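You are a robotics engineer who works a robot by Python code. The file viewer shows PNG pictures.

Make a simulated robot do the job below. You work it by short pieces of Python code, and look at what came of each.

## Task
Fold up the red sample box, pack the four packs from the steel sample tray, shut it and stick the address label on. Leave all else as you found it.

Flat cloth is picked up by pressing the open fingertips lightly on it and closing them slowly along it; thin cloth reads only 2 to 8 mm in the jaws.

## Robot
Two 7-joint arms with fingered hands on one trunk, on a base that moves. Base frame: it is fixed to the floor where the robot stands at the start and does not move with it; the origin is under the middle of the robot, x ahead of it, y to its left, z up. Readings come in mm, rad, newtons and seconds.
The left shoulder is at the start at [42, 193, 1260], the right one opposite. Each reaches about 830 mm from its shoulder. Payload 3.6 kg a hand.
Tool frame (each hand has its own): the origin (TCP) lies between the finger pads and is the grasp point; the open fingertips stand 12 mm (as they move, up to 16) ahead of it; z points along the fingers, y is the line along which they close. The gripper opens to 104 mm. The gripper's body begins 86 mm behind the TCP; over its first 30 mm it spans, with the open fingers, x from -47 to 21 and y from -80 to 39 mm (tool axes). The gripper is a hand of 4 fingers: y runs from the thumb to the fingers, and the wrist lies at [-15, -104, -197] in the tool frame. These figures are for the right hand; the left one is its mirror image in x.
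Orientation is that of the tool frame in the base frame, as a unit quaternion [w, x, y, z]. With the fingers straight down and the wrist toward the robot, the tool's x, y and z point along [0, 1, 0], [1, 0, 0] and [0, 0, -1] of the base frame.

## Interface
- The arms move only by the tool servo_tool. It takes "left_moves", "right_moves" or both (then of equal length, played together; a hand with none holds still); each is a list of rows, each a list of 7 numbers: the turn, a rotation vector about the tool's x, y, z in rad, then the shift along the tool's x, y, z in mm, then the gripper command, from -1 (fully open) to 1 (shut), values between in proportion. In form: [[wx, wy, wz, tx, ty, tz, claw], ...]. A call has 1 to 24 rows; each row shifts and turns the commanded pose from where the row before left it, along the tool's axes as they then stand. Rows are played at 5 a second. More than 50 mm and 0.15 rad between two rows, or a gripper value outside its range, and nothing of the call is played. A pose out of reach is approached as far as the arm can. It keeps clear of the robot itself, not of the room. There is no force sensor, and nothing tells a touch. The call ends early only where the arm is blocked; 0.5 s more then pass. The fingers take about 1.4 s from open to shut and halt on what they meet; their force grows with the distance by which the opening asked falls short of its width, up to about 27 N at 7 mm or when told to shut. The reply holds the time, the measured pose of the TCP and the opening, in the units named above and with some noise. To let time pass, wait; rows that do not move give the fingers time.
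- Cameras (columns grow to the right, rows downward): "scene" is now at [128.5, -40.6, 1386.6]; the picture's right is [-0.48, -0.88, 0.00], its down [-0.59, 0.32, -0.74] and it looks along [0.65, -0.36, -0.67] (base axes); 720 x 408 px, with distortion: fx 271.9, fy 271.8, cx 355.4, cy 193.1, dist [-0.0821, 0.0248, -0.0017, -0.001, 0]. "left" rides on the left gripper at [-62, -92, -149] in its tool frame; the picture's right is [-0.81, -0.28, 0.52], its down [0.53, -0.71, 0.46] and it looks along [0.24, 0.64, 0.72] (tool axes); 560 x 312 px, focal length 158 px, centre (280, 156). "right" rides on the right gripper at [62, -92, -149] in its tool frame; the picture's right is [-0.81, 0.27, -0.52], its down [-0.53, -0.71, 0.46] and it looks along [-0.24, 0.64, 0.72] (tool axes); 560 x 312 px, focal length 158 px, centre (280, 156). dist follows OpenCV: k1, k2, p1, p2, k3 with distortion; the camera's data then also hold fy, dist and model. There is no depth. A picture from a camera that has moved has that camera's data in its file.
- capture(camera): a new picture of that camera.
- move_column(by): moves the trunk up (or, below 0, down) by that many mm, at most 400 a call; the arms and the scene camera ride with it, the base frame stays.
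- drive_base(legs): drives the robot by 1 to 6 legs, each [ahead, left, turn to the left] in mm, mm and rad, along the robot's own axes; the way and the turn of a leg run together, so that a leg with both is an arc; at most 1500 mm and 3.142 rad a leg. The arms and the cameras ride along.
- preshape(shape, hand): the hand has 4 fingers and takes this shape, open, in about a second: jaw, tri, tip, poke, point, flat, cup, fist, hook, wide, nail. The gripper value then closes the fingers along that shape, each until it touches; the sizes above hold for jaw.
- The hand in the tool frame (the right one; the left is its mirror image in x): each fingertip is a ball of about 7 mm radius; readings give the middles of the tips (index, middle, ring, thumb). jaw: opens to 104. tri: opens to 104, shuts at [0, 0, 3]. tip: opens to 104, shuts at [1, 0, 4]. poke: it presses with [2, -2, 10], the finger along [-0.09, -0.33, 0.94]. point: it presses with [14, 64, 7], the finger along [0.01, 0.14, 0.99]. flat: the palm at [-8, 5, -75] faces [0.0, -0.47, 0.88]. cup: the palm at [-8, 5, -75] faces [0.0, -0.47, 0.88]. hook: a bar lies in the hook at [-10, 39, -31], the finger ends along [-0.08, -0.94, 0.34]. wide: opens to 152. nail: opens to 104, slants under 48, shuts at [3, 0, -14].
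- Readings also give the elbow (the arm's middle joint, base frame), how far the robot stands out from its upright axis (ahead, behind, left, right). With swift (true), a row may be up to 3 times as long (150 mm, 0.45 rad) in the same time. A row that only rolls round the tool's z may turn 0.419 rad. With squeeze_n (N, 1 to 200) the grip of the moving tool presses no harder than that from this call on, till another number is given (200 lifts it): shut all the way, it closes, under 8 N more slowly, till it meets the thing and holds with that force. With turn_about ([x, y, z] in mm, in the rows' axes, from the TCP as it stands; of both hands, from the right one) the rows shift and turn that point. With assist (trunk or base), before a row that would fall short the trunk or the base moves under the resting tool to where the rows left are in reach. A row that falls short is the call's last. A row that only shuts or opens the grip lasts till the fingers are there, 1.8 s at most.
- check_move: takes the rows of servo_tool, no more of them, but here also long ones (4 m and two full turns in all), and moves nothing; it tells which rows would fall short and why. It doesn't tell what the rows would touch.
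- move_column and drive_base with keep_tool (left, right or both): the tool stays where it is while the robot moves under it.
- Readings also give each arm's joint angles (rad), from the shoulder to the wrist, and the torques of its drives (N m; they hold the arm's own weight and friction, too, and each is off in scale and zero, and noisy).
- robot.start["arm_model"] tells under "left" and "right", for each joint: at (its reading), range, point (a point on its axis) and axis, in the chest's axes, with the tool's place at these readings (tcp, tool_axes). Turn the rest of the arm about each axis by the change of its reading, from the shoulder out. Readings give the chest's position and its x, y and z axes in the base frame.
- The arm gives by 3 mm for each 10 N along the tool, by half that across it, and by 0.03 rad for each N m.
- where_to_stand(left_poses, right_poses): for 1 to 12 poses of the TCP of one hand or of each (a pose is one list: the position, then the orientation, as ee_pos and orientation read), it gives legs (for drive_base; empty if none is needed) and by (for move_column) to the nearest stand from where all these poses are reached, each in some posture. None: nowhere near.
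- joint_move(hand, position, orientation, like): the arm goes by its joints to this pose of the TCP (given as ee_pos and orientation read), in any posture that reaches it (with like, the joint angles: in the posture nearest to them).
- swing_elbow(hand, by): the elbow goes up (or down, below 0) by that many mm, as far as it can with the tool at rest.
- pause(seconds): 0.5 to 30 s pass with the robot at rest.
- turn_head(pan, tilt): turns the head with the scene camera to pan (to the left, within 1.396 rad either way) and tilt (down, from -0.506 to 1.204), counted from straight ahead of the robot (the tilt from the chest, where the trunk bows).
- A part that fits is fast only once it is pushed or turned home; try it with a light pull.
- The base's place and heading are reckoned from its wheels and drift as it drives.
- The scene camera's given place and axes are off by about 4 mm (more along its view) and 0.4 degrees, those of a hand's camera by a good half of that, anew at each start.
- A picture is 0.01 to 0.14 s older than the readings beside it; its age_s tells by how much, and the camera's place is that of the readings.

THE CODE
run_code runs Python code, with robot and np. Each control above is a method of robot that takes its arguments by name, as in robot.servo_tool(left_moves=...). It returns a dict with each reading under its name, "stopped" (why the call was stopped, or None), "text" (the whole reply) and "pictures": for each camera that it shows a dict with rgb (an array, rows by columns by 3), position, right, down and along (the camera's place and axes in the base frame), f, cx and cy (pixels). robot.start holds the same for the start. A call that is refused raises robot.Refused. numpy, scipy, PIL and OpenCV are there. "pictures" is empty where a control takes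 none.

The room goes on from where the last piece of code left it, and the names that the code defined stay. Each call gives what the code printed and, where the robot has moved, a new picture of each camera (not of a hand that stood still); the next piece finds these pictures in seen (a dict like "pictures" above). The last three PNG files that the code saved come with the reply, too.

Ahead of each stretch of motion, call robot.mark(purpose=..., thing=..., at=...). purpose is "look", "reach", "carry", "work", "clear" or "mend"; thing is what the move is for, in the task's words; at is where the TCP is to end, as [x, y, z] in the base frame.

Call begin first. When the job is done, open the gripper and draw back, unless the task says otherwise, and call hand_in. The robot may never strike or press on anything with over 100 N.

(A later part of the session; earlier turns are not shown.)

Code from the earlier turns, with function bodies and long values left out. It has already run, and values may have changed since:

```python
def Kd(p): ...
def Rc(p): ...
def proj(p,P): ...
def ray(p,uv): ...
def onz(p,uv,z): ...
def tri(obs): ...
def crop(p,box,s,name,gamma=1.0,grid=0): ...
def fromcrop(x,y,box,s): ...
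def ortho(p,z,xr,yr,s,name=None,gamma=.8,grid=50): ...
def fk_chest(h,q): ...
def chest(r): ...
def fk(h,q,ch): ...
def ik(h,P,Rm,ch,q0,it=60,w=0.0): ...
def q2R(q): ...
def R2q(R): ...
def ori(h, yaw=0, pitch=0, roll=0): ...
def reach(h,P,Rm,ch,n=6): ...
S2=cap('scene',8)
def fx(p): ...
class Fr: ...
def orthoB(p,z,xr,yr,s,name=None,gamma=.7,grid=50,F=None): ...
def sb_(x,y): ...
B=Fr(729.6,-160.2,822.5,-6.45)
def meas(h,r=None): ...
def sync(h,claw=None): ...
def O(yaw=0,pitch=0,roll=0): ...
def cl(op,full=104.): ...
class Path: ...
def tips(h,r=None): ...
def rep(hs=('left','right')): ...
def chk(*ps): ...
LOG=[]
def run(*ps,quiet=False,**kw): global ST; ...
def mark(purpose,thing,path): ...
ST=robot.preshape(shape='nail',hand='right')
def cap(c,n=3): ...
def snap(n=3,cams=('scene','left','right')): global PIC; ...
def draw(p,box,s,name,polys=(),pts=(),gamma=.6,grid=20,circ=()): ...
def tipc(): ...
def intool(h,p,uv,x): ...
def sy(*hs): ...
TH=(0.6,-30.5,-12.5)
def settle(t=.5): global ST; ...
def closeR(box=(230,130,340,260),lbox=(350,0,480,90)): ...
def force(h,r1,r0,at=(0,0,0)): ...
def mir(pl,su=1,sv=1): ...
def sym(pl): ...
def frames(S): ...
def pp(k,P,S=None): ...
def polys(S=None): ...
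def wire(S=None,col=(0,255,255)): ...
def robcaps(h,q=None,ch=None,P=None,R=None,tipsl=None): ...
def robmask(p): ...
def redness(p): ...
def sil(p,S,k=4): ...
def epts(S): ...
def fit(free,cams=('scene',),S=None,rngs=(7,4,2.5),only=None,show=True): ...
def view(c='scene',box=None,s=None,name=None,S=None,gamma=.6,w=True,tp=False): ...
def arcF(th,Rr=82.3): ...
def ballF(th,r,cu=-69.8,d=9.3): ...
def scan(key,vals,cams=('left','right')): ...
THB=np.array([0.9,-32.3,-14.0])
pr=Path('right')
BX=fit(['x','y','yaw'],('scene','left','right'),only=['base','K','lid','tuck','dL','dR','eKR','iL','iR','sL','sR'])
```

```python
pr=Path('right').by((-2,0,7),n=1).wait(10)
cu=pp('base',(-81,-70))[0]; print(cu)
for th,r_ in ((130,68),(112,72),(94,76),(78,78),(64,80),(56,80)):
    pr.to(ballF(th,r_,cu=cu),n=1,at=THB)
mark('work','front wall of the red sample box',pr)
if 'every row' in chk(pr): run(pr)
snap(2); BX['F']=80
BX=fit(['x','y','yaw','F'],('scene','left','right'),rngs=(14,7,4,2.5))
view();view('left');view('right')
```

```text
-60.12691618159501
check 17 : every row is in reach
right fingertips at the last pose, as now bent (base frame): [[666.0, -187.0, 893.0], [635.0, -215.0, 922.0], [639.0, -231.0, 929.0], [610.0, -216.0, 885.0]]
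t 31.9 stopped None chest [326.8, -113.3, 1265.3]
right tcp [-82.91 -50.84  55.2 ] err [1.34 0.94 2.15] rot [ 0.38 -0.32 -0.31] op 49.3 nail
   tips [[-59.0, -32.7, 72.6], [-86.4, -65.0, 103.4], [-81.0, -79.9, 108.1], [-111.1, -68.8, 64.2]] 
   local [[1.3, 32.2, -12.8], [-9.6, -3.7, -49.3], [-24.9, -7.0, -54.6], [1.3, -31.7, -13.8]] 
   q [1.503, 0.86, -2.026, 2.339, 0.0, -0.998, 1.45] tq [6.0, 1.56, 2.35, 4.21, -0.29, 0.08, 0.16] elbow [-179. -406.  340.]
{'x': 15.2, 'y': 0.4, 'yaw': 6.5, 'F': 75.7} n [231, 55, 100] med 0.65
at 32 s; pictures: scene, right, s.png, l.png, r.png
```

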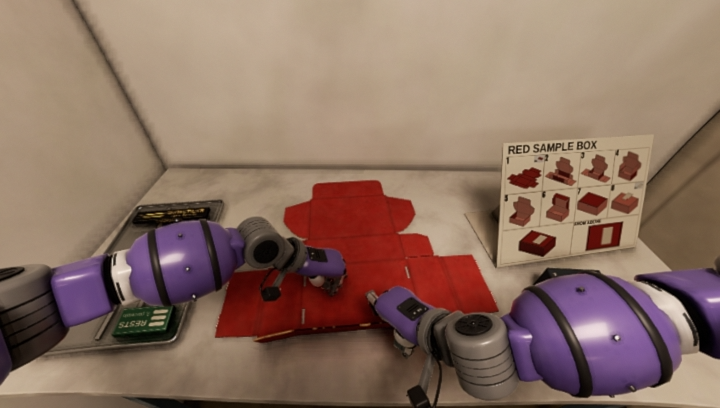

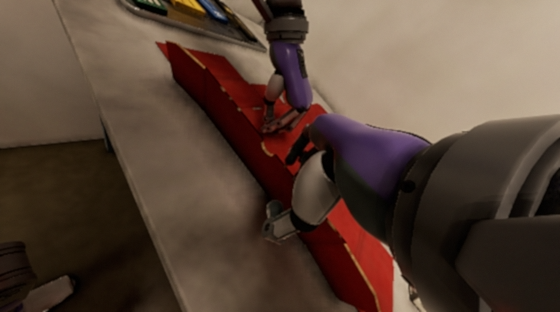

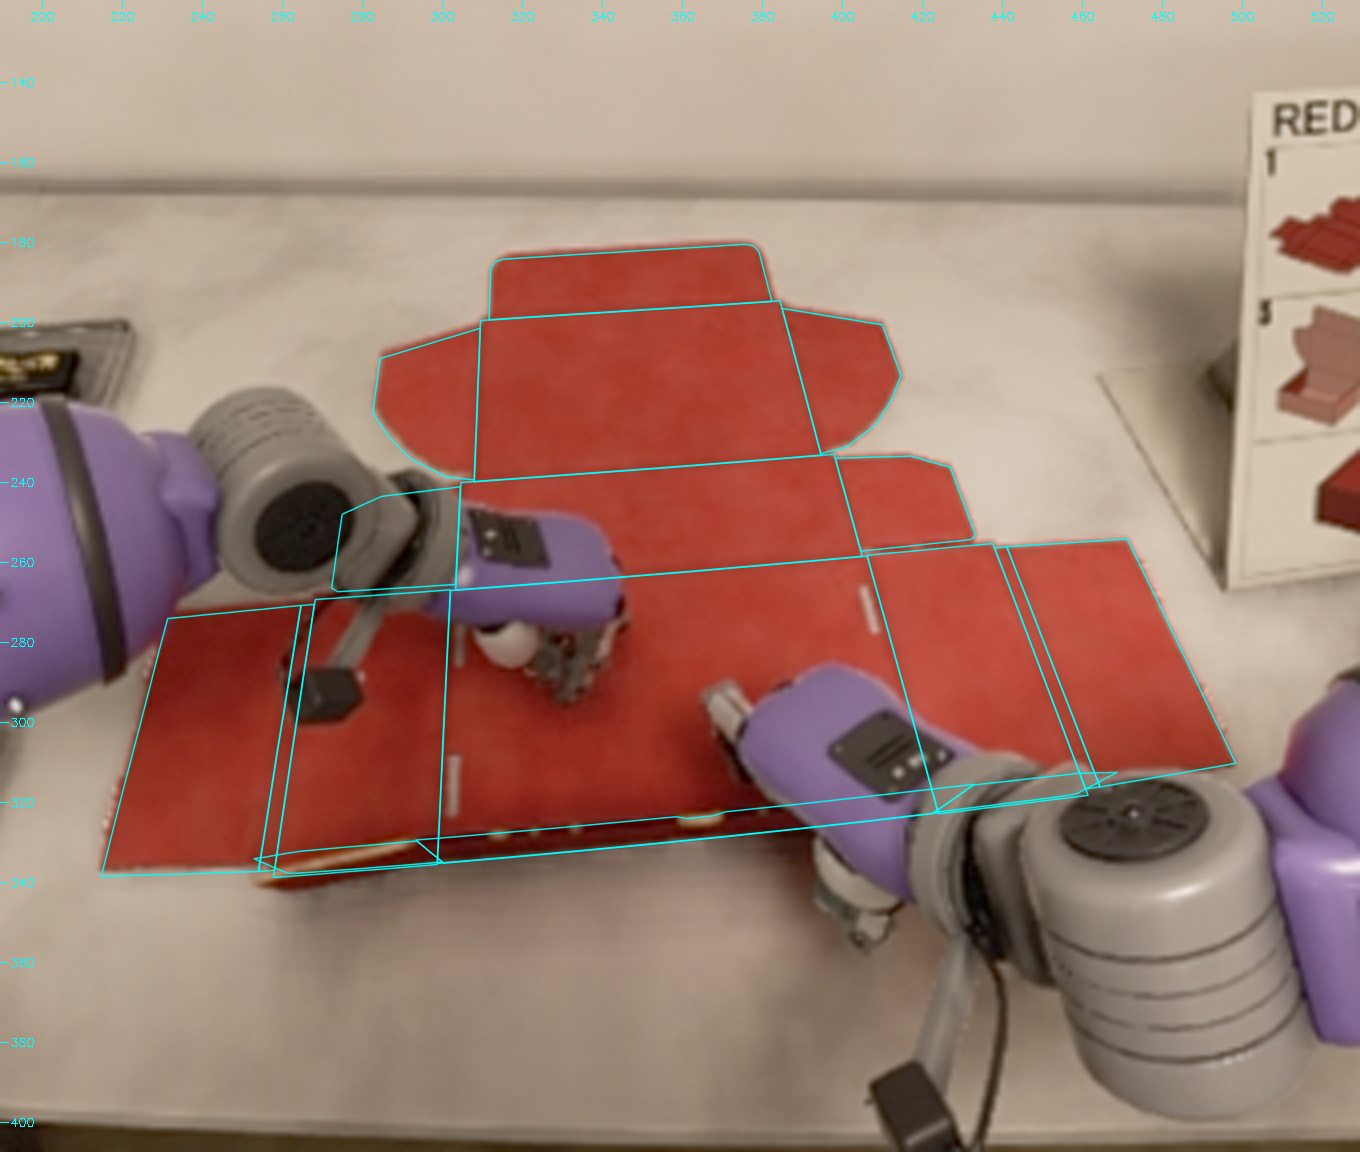

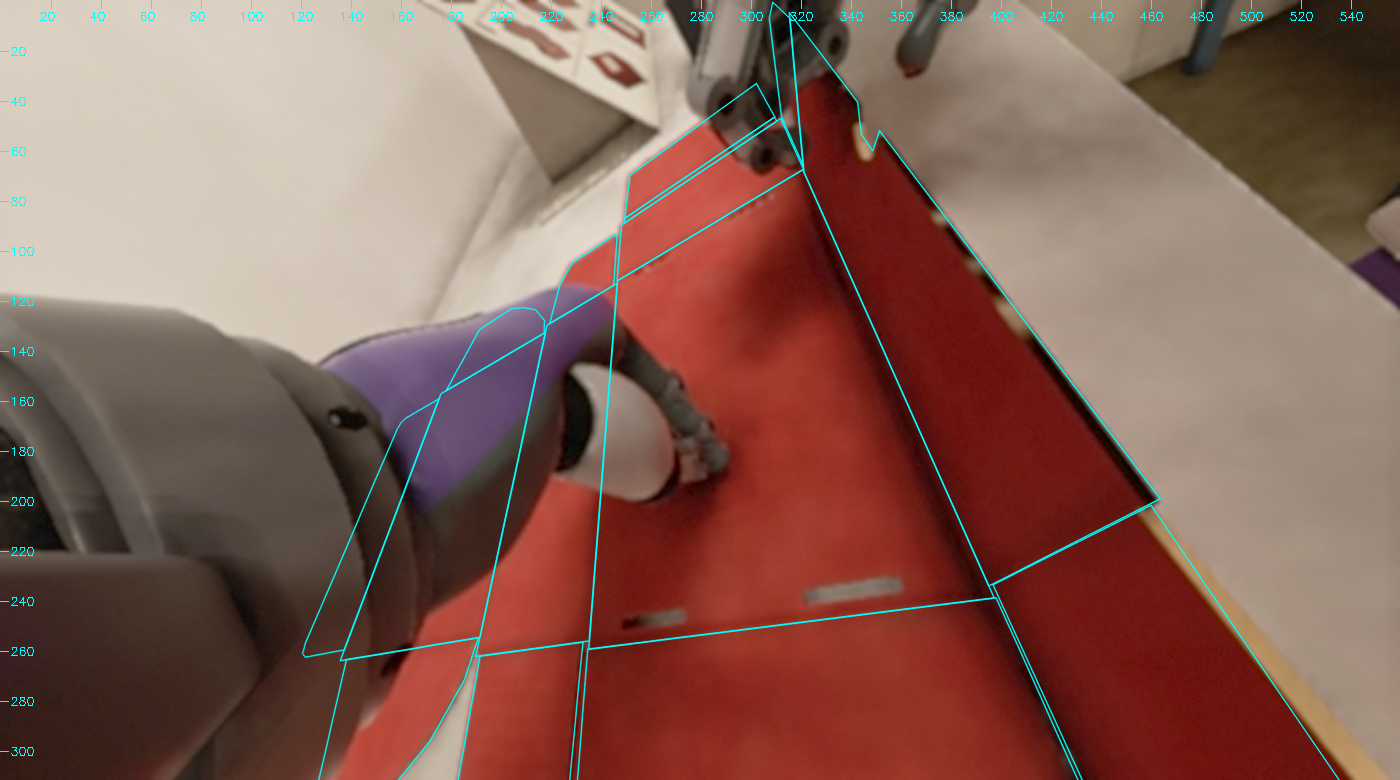

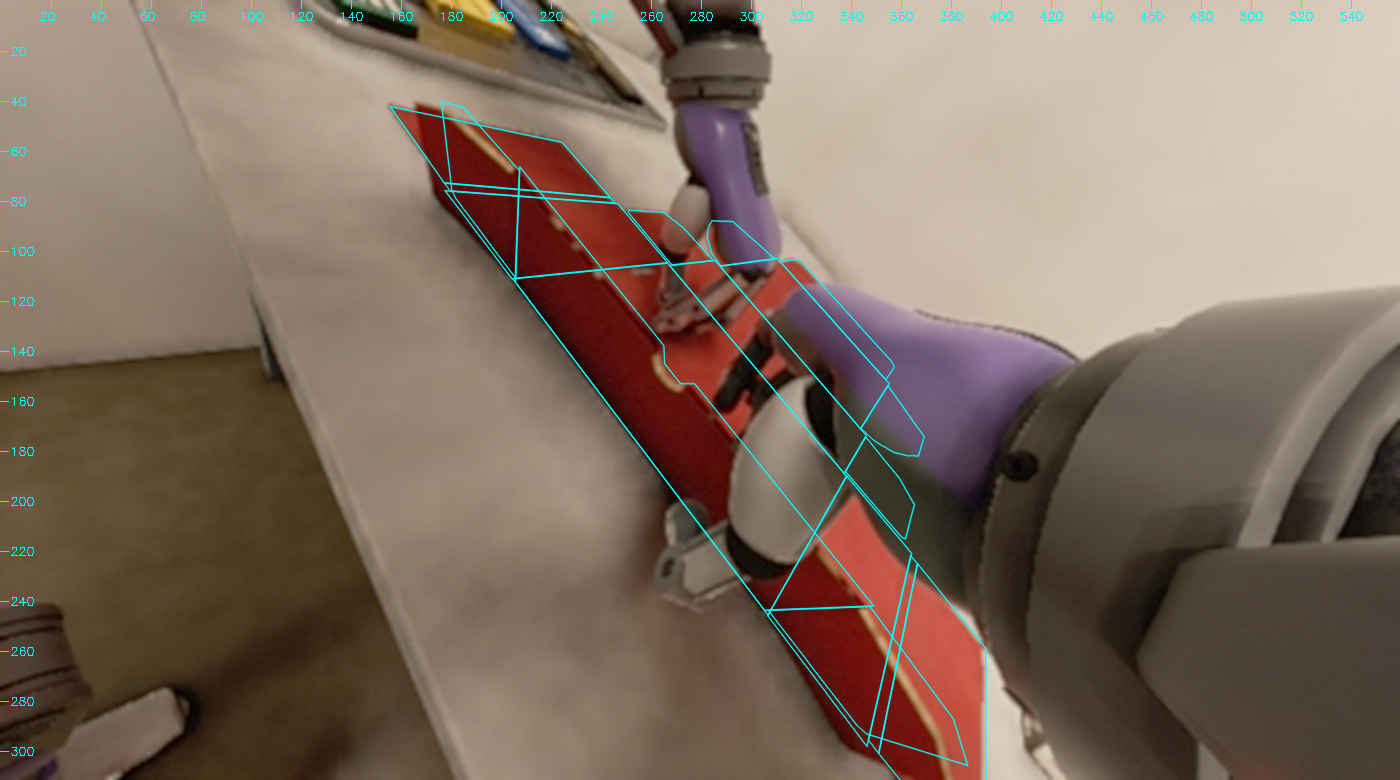

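```python
SC=[S2,PIC['scene']]
def snap(n=2,cams=('scene','left','right')):
    global PIC
    PIC={c:cap(c,n) for c in cams}
    if 'scene' in PIC:
        p=PIC['scene']
        if np.linalg.norm(p['position']-SC[-1]['position'])>6 or np.linalg.norm(p['along']-SC[-1]['along'])>.02: SC.clear()
        SC.append({k:p[k] for k in('position','right','down','along')})
        p['position']=np.mean([q['position'] for q in SC],0)
        U,_,Vt=np.linalg.svd(np.mean([Rc(q) for q in SC],0)); p['right'],p['down'],p['along']=U@Vt
    return PIC
BX.update(eFL=-10,eFR=-10)
BX=fit(['x','y','yaw','F','eFL','eFR'],('scene','left','right'))
def Ob(yaw=0,pitch=0,roll=0): return O(yaw+BX['yaw'],pitch,roll)
def at_(k,P,**kw):
    S=dict(BX);S.update(kw); return pp(k,P,S)
def nailtip(op,f='i',h='right'):
    ops=[0,38,49,58,104]
    if f=='i': t=[np.interp(op,ops,[3,2,1.3,0,1.3]),np.interp(op,ops,[7,26,32.2,36.4,57.8]),np.interp(op,ops,[-14,-14,-12.8,-5.1,2.2])]
    else: t=[np.interp(op,ops,[3,1,.9,.6,0]),np.interp(op,ops,[-8,-26.5,-32.3,-36.9,-58.6]),np.interp(op,ops,[-14,-14.5,-14,-6.8,2.2])]
    t=np.array(t); t[0]*=1 if h=='right' else -1; return t
def earpinch(P,side,yaw0=50,yaw1=18):
    s=-1 if side=='R' else 1; k='eF'+side; IT=nailtip(104,'i',P.h)
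    for a,y in ((-8,yaw0),(15,yaw0),(38,yaw0-4),(61,yaw0-10),(84,yaw0-16),(105,yaw0-22),(122,yaw1+4),(134,yaw1)):
        P.to(at_(k,(-81-58,s*(125.3+50),-8.3),**{k:a,'F':BX['F']+(3 if a<70 else 0)}),Ob(-s*y,8),n=1,at=IT)
    mid=at_('F',(-81-63,s*(125.3-44),5))
    for op,a in ((88,140),(72,147),(56,153),(40,159),(24,165)):
        a_=at_(k,(-81-62,s*(125.3+46),-9),**{k:a}); it=nailtip(op,'i',P.h); Rm=Ob(-s*yaw1,8)
        # keep the thumb from passing the wall's outer face
        th=a_+Rm@(nailtip(op,'t',P.h)-it); Rw,tw=frames(BX)['F']; d=(Rw.T@(th-tw))[2]
        if d>-10: a_=a_-Rw[:,2]*(d+10)
        P.to(a_,Rm,cl(op),n=1,at=it)
    P.to(mid,None,cl(11),n=1,at=(2*-s,0,-14)).wait(2)
    return P
pr=Path('right').by((-4,-8,22),n=1).by((-14,-30,14),c=cl(62),R=Ob(36,8),n=2)
IT=nailtip(104)
pre=at_('eFR',(-139,-175.3,-8.3),eFR=-28); print(pre)
pr.to(pre+(0,0,45),Ob(50,8),-1,n=4,at=IT).to(pre,n=2,at=IT).smooth(1)
n0=len(pr.k)
earpinch(pr,'R')
for p_,R_,c_ in pr.k:
    op=(1-c_)*52; print(p_.round(),(p_+R_@nailtip(op)).round(),(p_+R_@nailtip(op,'t')).round(),round(op))
chk(pr)
```

```text
{'x': 15.3, 'y': 0.6, 'yaw': 6.4, 'F': 75.7, 'eFL': -9.3, 'eFR': -12.0} n [235, 58, 123] med 0.7
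[ -90.69 -177.78   49.92]
[-89. -62.  71.] [-65. -43.  88.] [-117.  -80.   81.] 49
[-95. -75.  82.] [-69. -53.  94.] [-124.  -97.   86.] 56
[-102.  -95.   87.] [-74. -69.  97.] [-131. -121.   88.] 62
[-107. -124.   89.] [-78. -93.  98.] [-138. -155.   87.] 72
[-112. -158.   89.] [ -82. -122.   97.] [-144. -195.   84.] 83
[-117. -192.   89.] [ -86. -150.   96.] [-149. -235.   81.] 94
[-120. -218.   83.] [ -90. -169.   89.] [-152. -266.   73.] 104
[-121. -226.   67.] [ -91. -178.   72.] [-153. -274.   56.] 104
[-121. -226.   44.] [ -91. -178.   50.] [-153. -274.   34.] 104
[-103. -232.   49.] [ -72. -184.   55.] [-135. -281.   39.] 104
[ -83. -232.   53.] [ -52. -184.   59.] [-115. -280.   43.] 104
[ -68. -222.   57.] [ -34. -176.   63.] [-103. -268.   47.] 104
[ -59. -204.   60.] [ -20. -161.   66.] [ -99. -245.   50.] 104
[ -60. -181.   64.] [ -17. -143.   70.] [-104. -218.   53.] 104
[ -64. -158.   64.] [ -17. -124.   70.] [-112. -190.   54.] 104
[ -73. -139.   63.] [ -23. -110.   69.] [-123. -166.   53.] 104
[ -80. -126.   62.] [ -28. -101.   68.] [-133. -150.   52.] 104
[ -80. -123.   63.] [ -35. -101.   70.] [-126. -143.   57.] 88
[ -77. -115.   61.] [-39. -98.  69.] [-117. -133.   59.] 72
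[ -74. -109.   57.] [-43. -95.  69.] [-107. -124.   60.] 56
[ -69. -104.   50.] [-47. -92.  68.] [ -96. -116.   61.] 40
[ -66. -100.   50.] [-51. -91.  66.] [ -86. -107.   61.] 24
[-64. -91.  50.] [-56. -85.  65.] [-79. -95.  62.] 11
[-64. -91.  50.] [-56. -85.  65.] [-79. -95.  62.] 11
[-64. -91.  50.] [-56. -85.  65.] [-79. -95.  62.] 11
check 25 : every row is in reach
right fingertips at the last pose, as now bent (base frame): [[684.0, -233.0, 890.0], [648.0, -255.0, 920.0], [649.0, -272.0, 926.0], [623.0, -253.0, 882.0]]
at 32 s; pictures: scene
```

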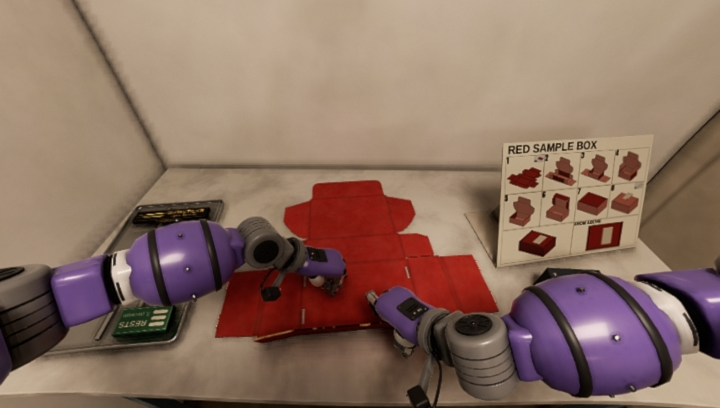

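```python
allk=pr.k; pr.k=allk[:17]; 
robot.mark(purpose='work',thing='right front ear of the red sample box',at=[float(x) for x in B.w(pr.k[-1][0]).round()])
run(pr)
snap(); BX['eFR']=130
view();view('left');view('right')
```

```text
t 36.6 stopped None chest [326.9, -113.9, 1263.4]
right tcp [ -80.06 -125.89   60.1 ] err [ 0.3   0.43 -1.83] rot [ 0.07 -0.28 -0.31] op 91.7 nail
   tips [[-35.6, -105.7, 62.8], [-85.1, -137.6, 106.4], [-83.4, -154.6, 113.1], [-134.7, -150.2, 51.0]] 
   local [[0.3, 48.7, 4.4], [-8.7, -2.6, -47.2], [-24.9, -7.0, -54.6], [0.1, -60.5, 0.4]] 
   q [1.131, 1.143, -1.616, 2.407, 0.016, -0.981, 1.293] tq [4.59, 5.61, 3.28, 4.89, -0.67, 0.17, 0.17] elbow [-264. -464.  323.]
at 37 s; pictures: scene, right, s.png, l.png, r.png
```

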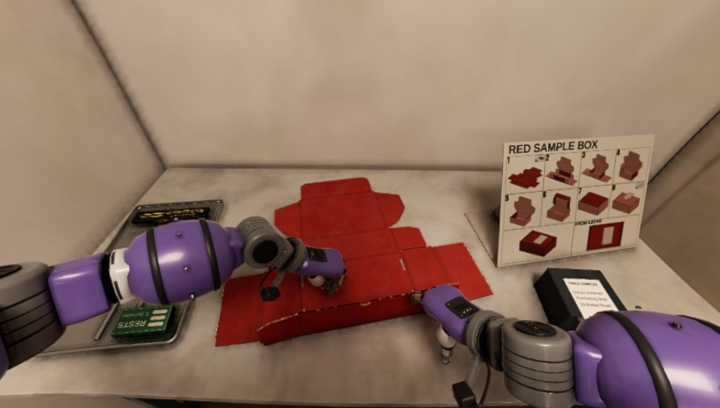

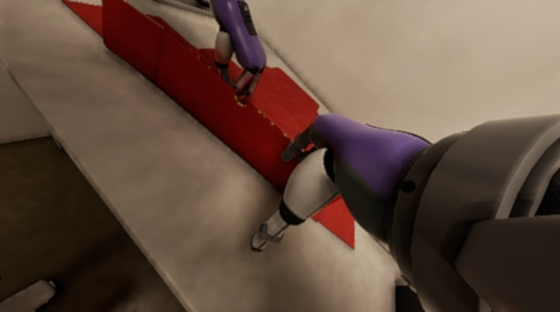

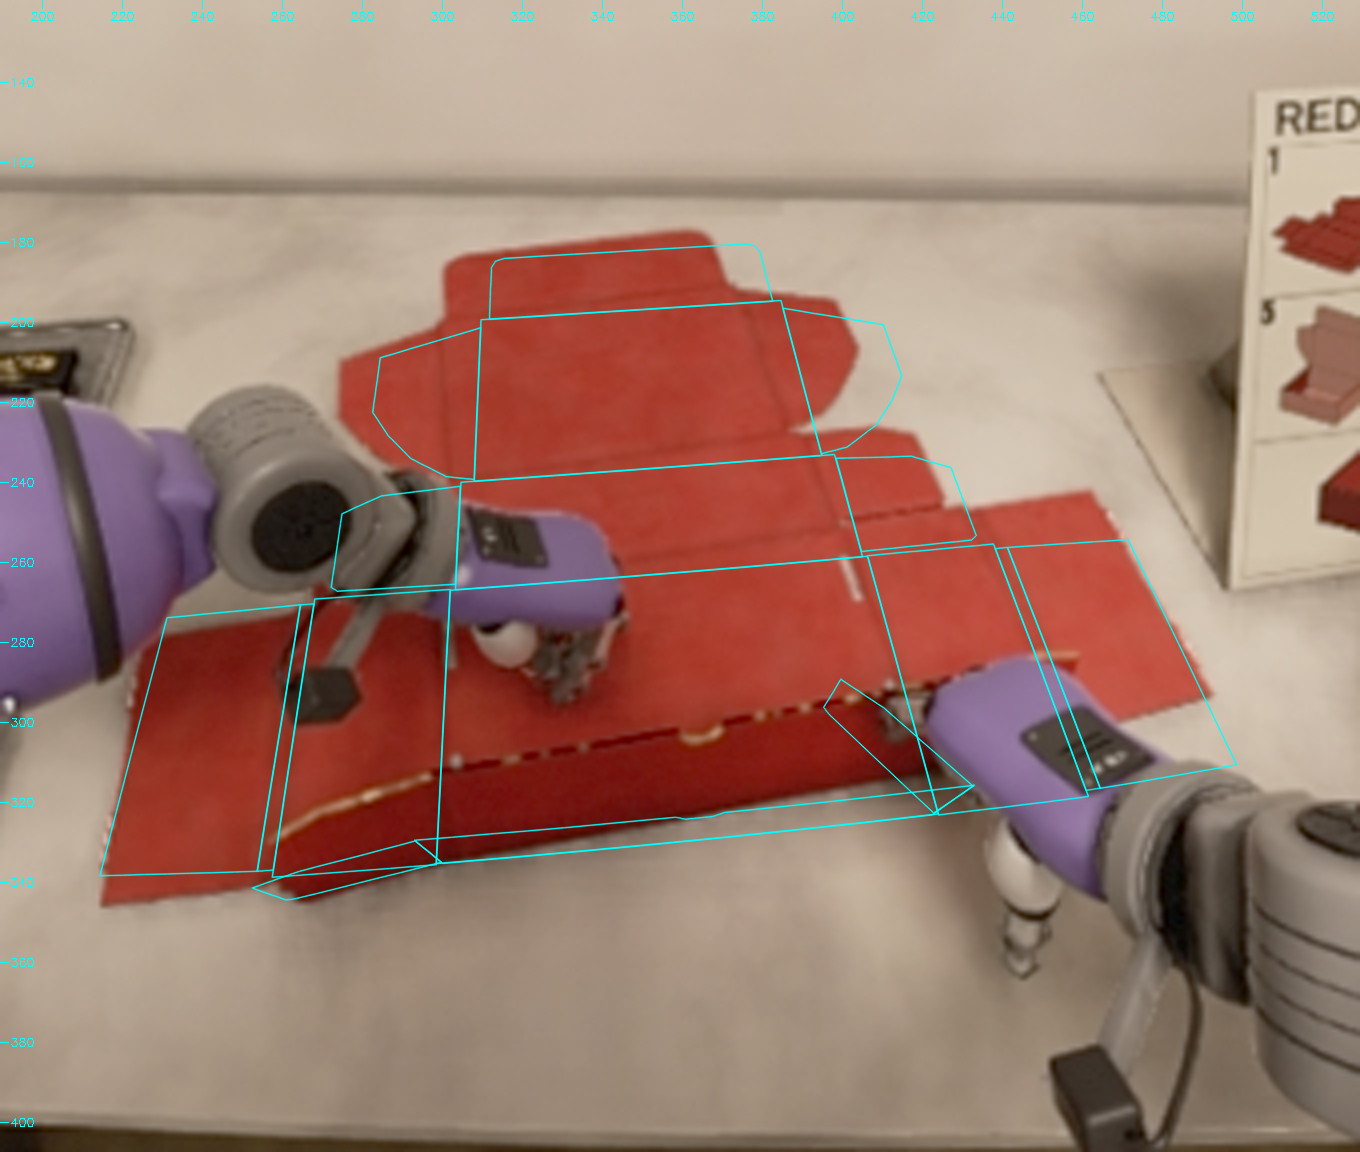

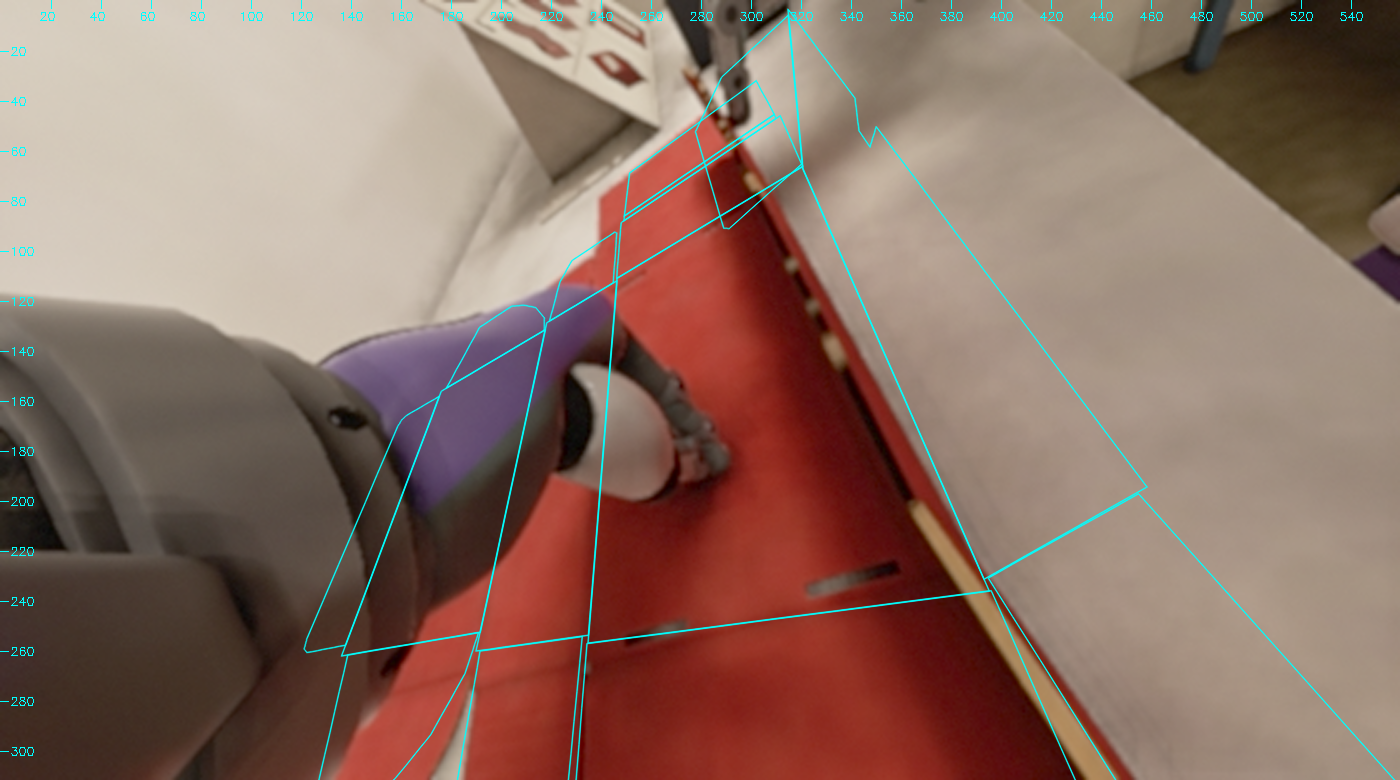

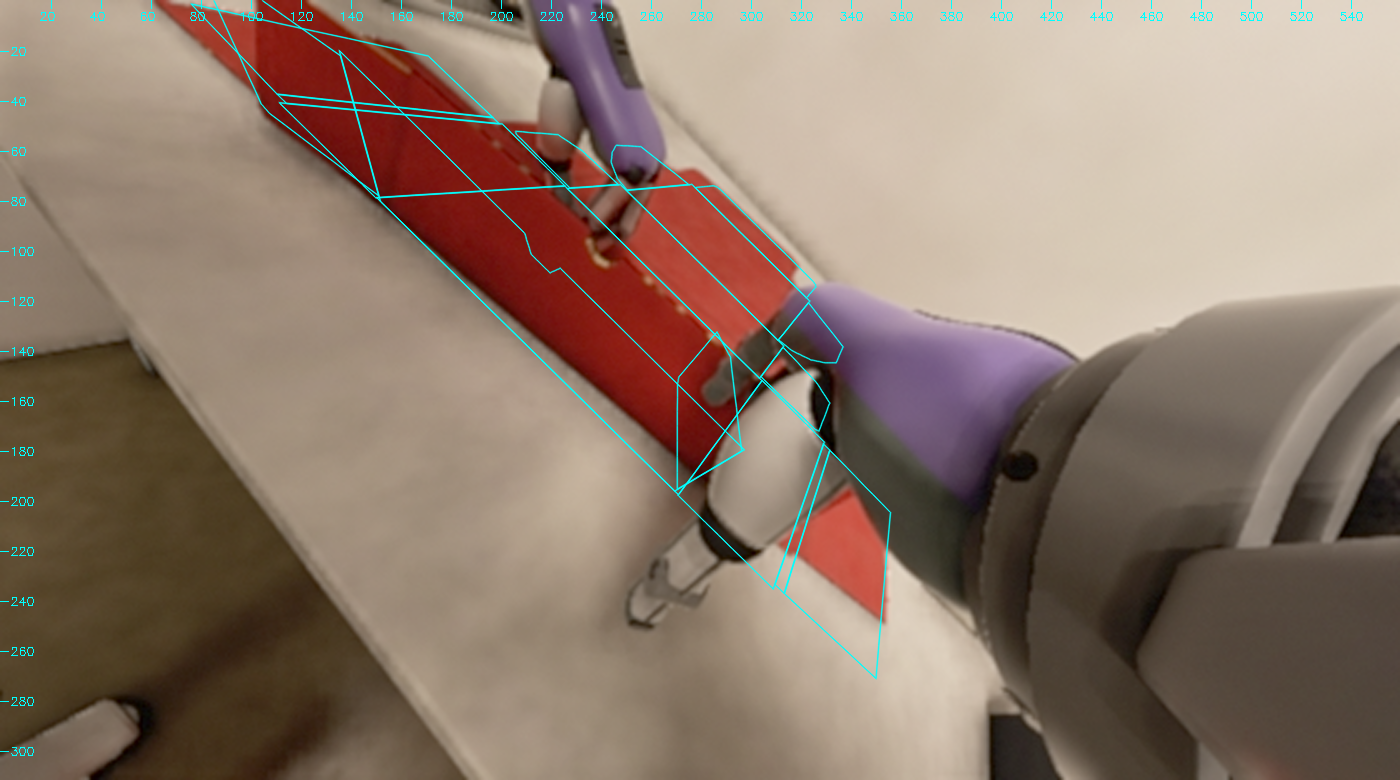

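```python
BX.update(F=100,eFR=-8,x=22,y=0,yaw=12.5)
BX=fit(['x','y','yaw'],('scene',),rngs=(10,6,3),only=['base','K','lid','tuck','dL','dR','eKR','iL','iR','sL','sR'])
BX=fit(['F','eFL'],('scene','left','right'))
view();view('right')
draw(PIC['scene'],(380,260,500,330),12,'l.png',gamma=.6)
print(force('right',ST,LOG[2],IT)); rep(['left'])
```

```text
{'x': 27.2, 'y': 3.5, 'yaw': 11.9} n [216] med 0.63
{'F': 99.3, 'eFL': -10.1} n [261, 138, 151] med 0.62
(array([-2.25, -0.93,  1.59]), array([-0.89,  2.41,  0.82, -0.79,  0.04,  0.27, -0.02]))
t 36.6 stopped None chest [326.9, -113.9, 1263.4]
left tcp [15.14 65.52 11.2 ] err [0.14 0.52 5.2 ] rot [-0.59 -0.49  0.23] op 0.3 jaw
   tips [[9.8, 62.0, 8.0], [27.5, 64.4, 8.2], [42.1, 71.2, 11.4], [17.8, 62.8, 11.5]] 
   local [[-6.2, 1.4, 3.2], [11.2, 5.3, 3.1], [27.3, 4.0, 0.0], [1.6, 3.5, -0.2]] 
   q [1.271, 0.726, -1.457, 1.677, 1.304, -0.696, -0.379] tq [8.97, 3.84, 2.07, 2.01, 0.08, -0.51, 0.18] elbow [-184.  386.  291.]
at 37 s; pictures: s.png, r.png, l.png
```

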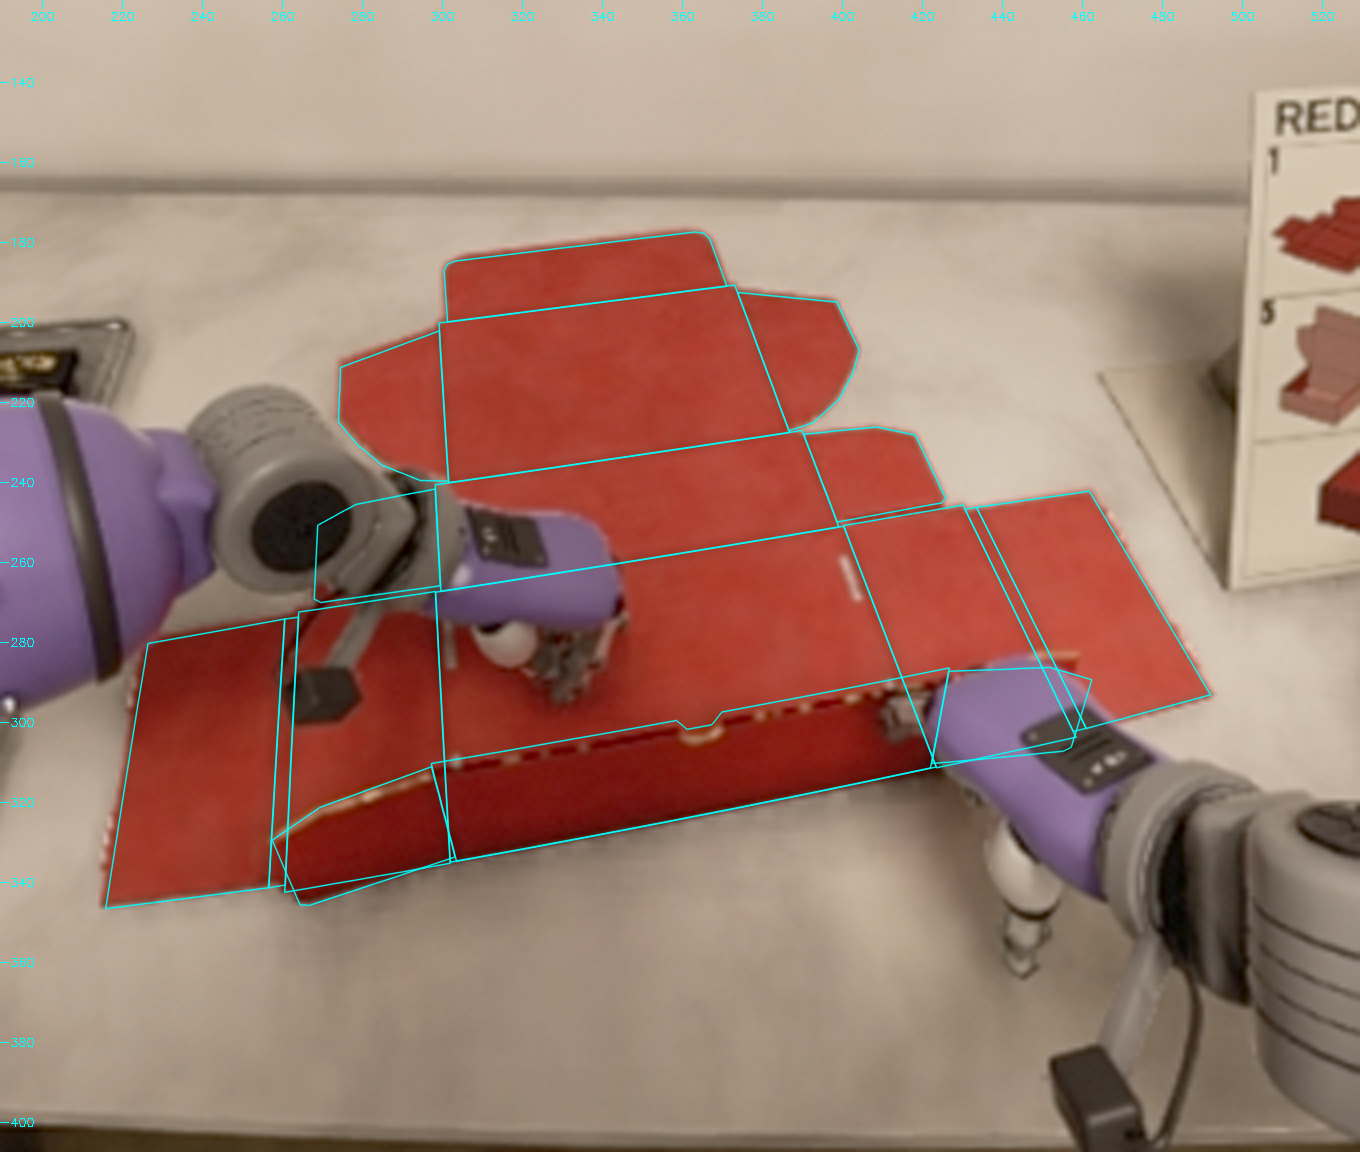

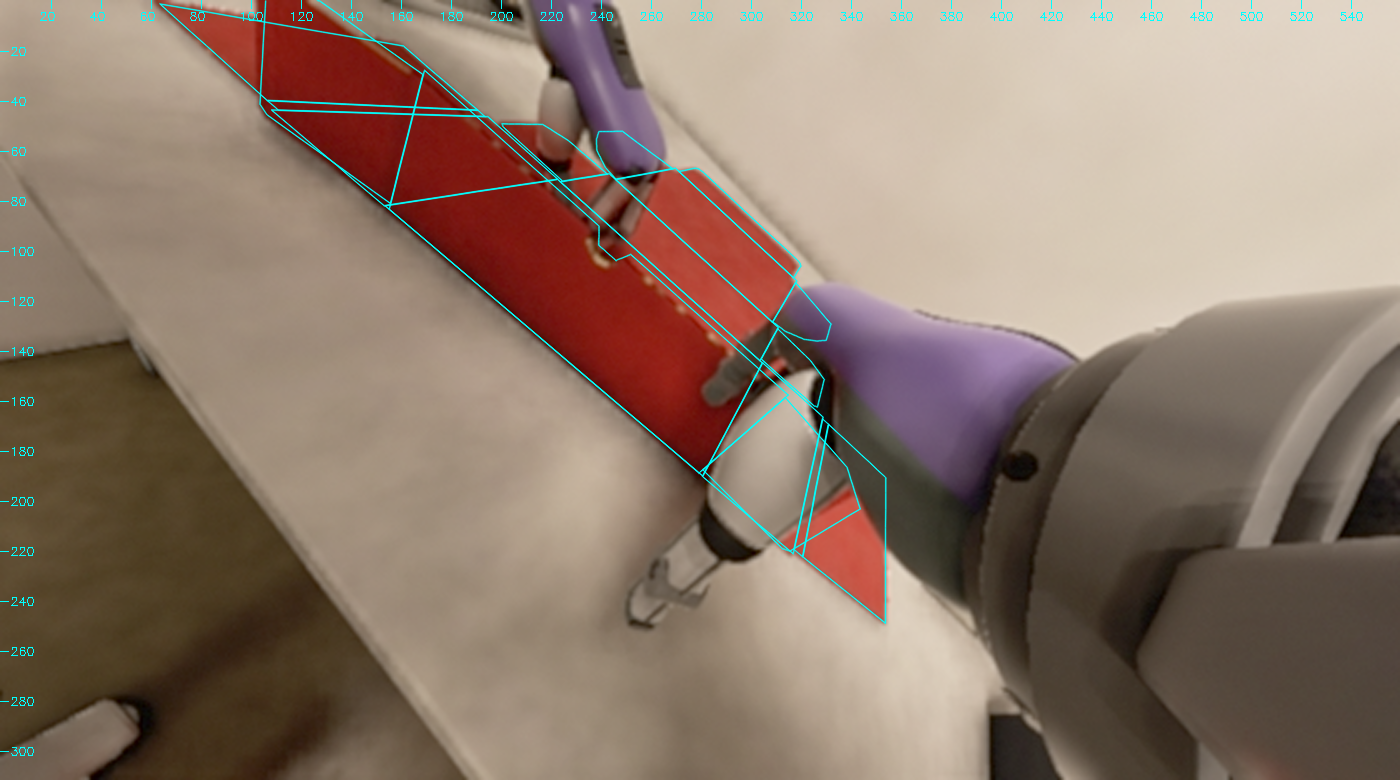

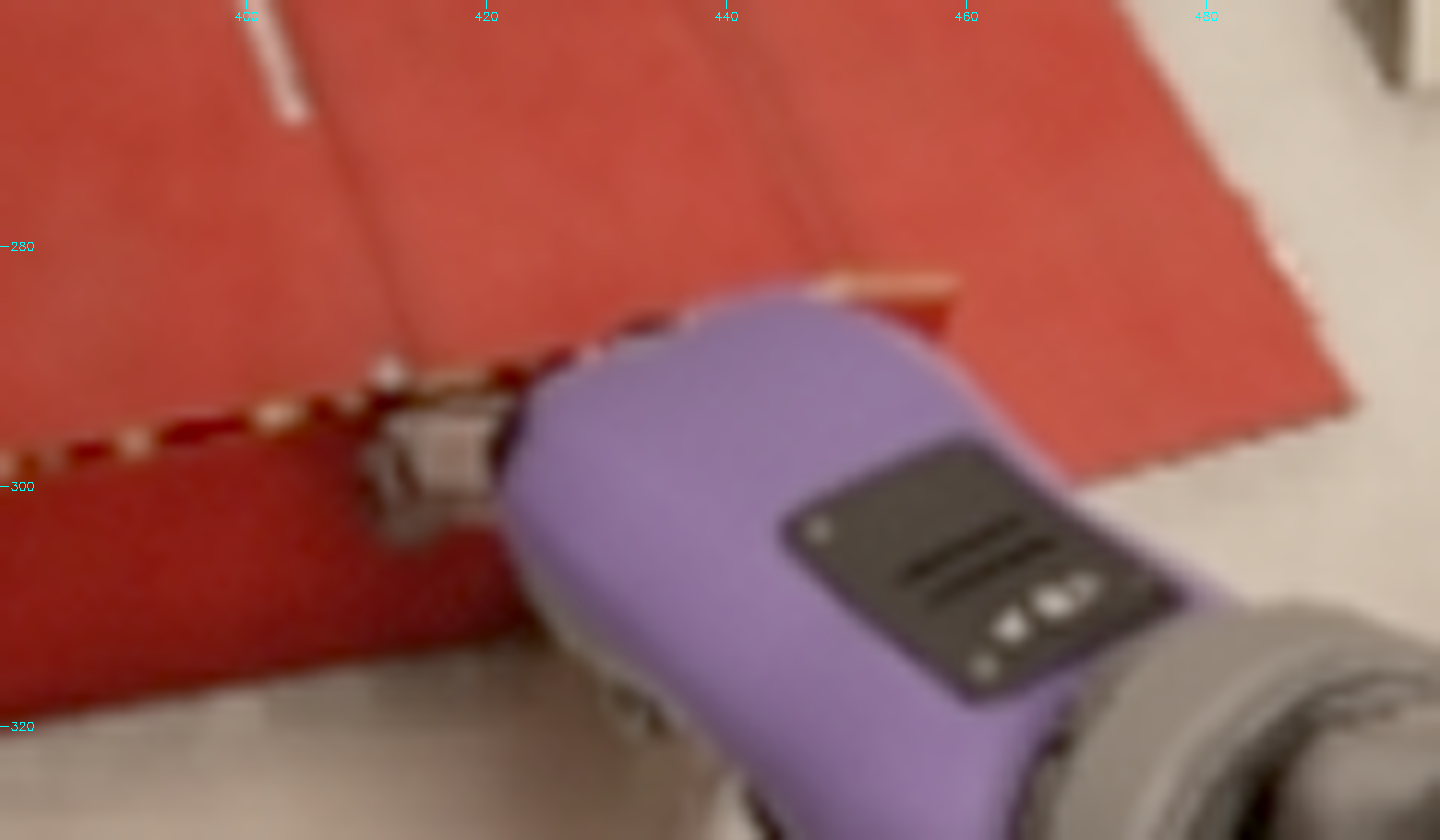

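```python
pr=Path('right').by((-20,-8,0),n=1).by((-25,-25,-5),R=O(35,6),n=2).by((-22,-40,-8),R=O(45,4),n=2).by((-8,-22,-6),R=O(50,3),n=2)
hold=pp('base',(18,46)); print(hold)
pl=Path('left').wait(2).by((0,0,12),c=.7,n=1).to((hold[0],hold[1],28),Ob(-90,1),cl(96),n=4).to((hold[0],hold[1],16),n=2).to((hold[0],hold[1],10),n=1).to((hold[0],hold[1],6),n=1).wait(1)
mark('mend','red sample box',pl)
if 'every row' in chk(pl,pr): run(pl,pr)
snap(); BX.update(F=78,eFR=3)
BX=fit(['x','y','yaw','F','eFR','eFL'],('scene','left','right'))
view();view('right');view('left')
```

```text
[35.33 52.22  1.3 ]
check 12 : every row is in reach
left fingertips at the last pose, as now bent (base frame): [[764.0, -114.0, 826.0], [781.0, -116.0, 826.0], [797.0, -114.0, 829.0], [772.0, -116.0, 829.0]]
right fingertips at the last pose, as now bent (base frame): [[586.0, -328.0, 864.0], [553.0, -373.0, 912.0], [560.0, -387.0, 920.0], [507.0, -403.0, 861.0]]
t 41.3 stopped None chest [327.1, -113.8, 1263.4]
left tcp [36.89 51.17 10.6 ] err [ 1.55 -1.05  4.6 ] rot [-0.61 -0.05  0.15] op 92.4 jaw
   tips [[42.5, -4.6, 8.4], [59.1, -0.2, 8.1], [75.5, 3.2, 11.9], [25.5, 105.5, 6.8]] 
   local [[-6.2, 55.6, 3.8], [11.0, 54.8, 4.0], [27.7, 55.0, 0.2], [0.2, -55.6, 2.2]] 
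   q [1.285, 0.634, -1.419, 1.511, 1.522, -0.763, -0.705] tq [10.98, 3.58, 3.37, 1.82, 0.1, -0.22, 0.11] elbow [-167.  361.  283.]
right tcp [-153.91 -222.2    42.9 ] err [ 1.45 -0.87 -0.03] rot [ 0.3  -0.17  0.14] op 93.2 nail
   tips [[-115.9, -176.2, 44.2], [-150.6, -231.9, 89.9], [-141.3, -246.0, 97.0], [-191.9, -267.7, 37.7]] 
   local [[0.3, 59.6, 2.2], [-8.7, -2.6, -47.2], [-24.9, -7.0, -54.6], [0.0, -59.5, 1.7]] 
   q [1.178, 1.56, -1.751, 2.335, 0.525, -0.295, 0.431] tq [2.78, 9.16, 2.83, 4.68, -0.04, 0.57, 0.18] elbow [-358. -505.  411.]
{'x': 26.1, 'y': 3.5, 'yaw': 11.9, 'F': 81.0, 'eFR': 12.5, 'eFL': -9.4} n [296, 77, 160] med 0.63
at 42 s; pictures: scene, right, left, s.png, r.png, l.png
```

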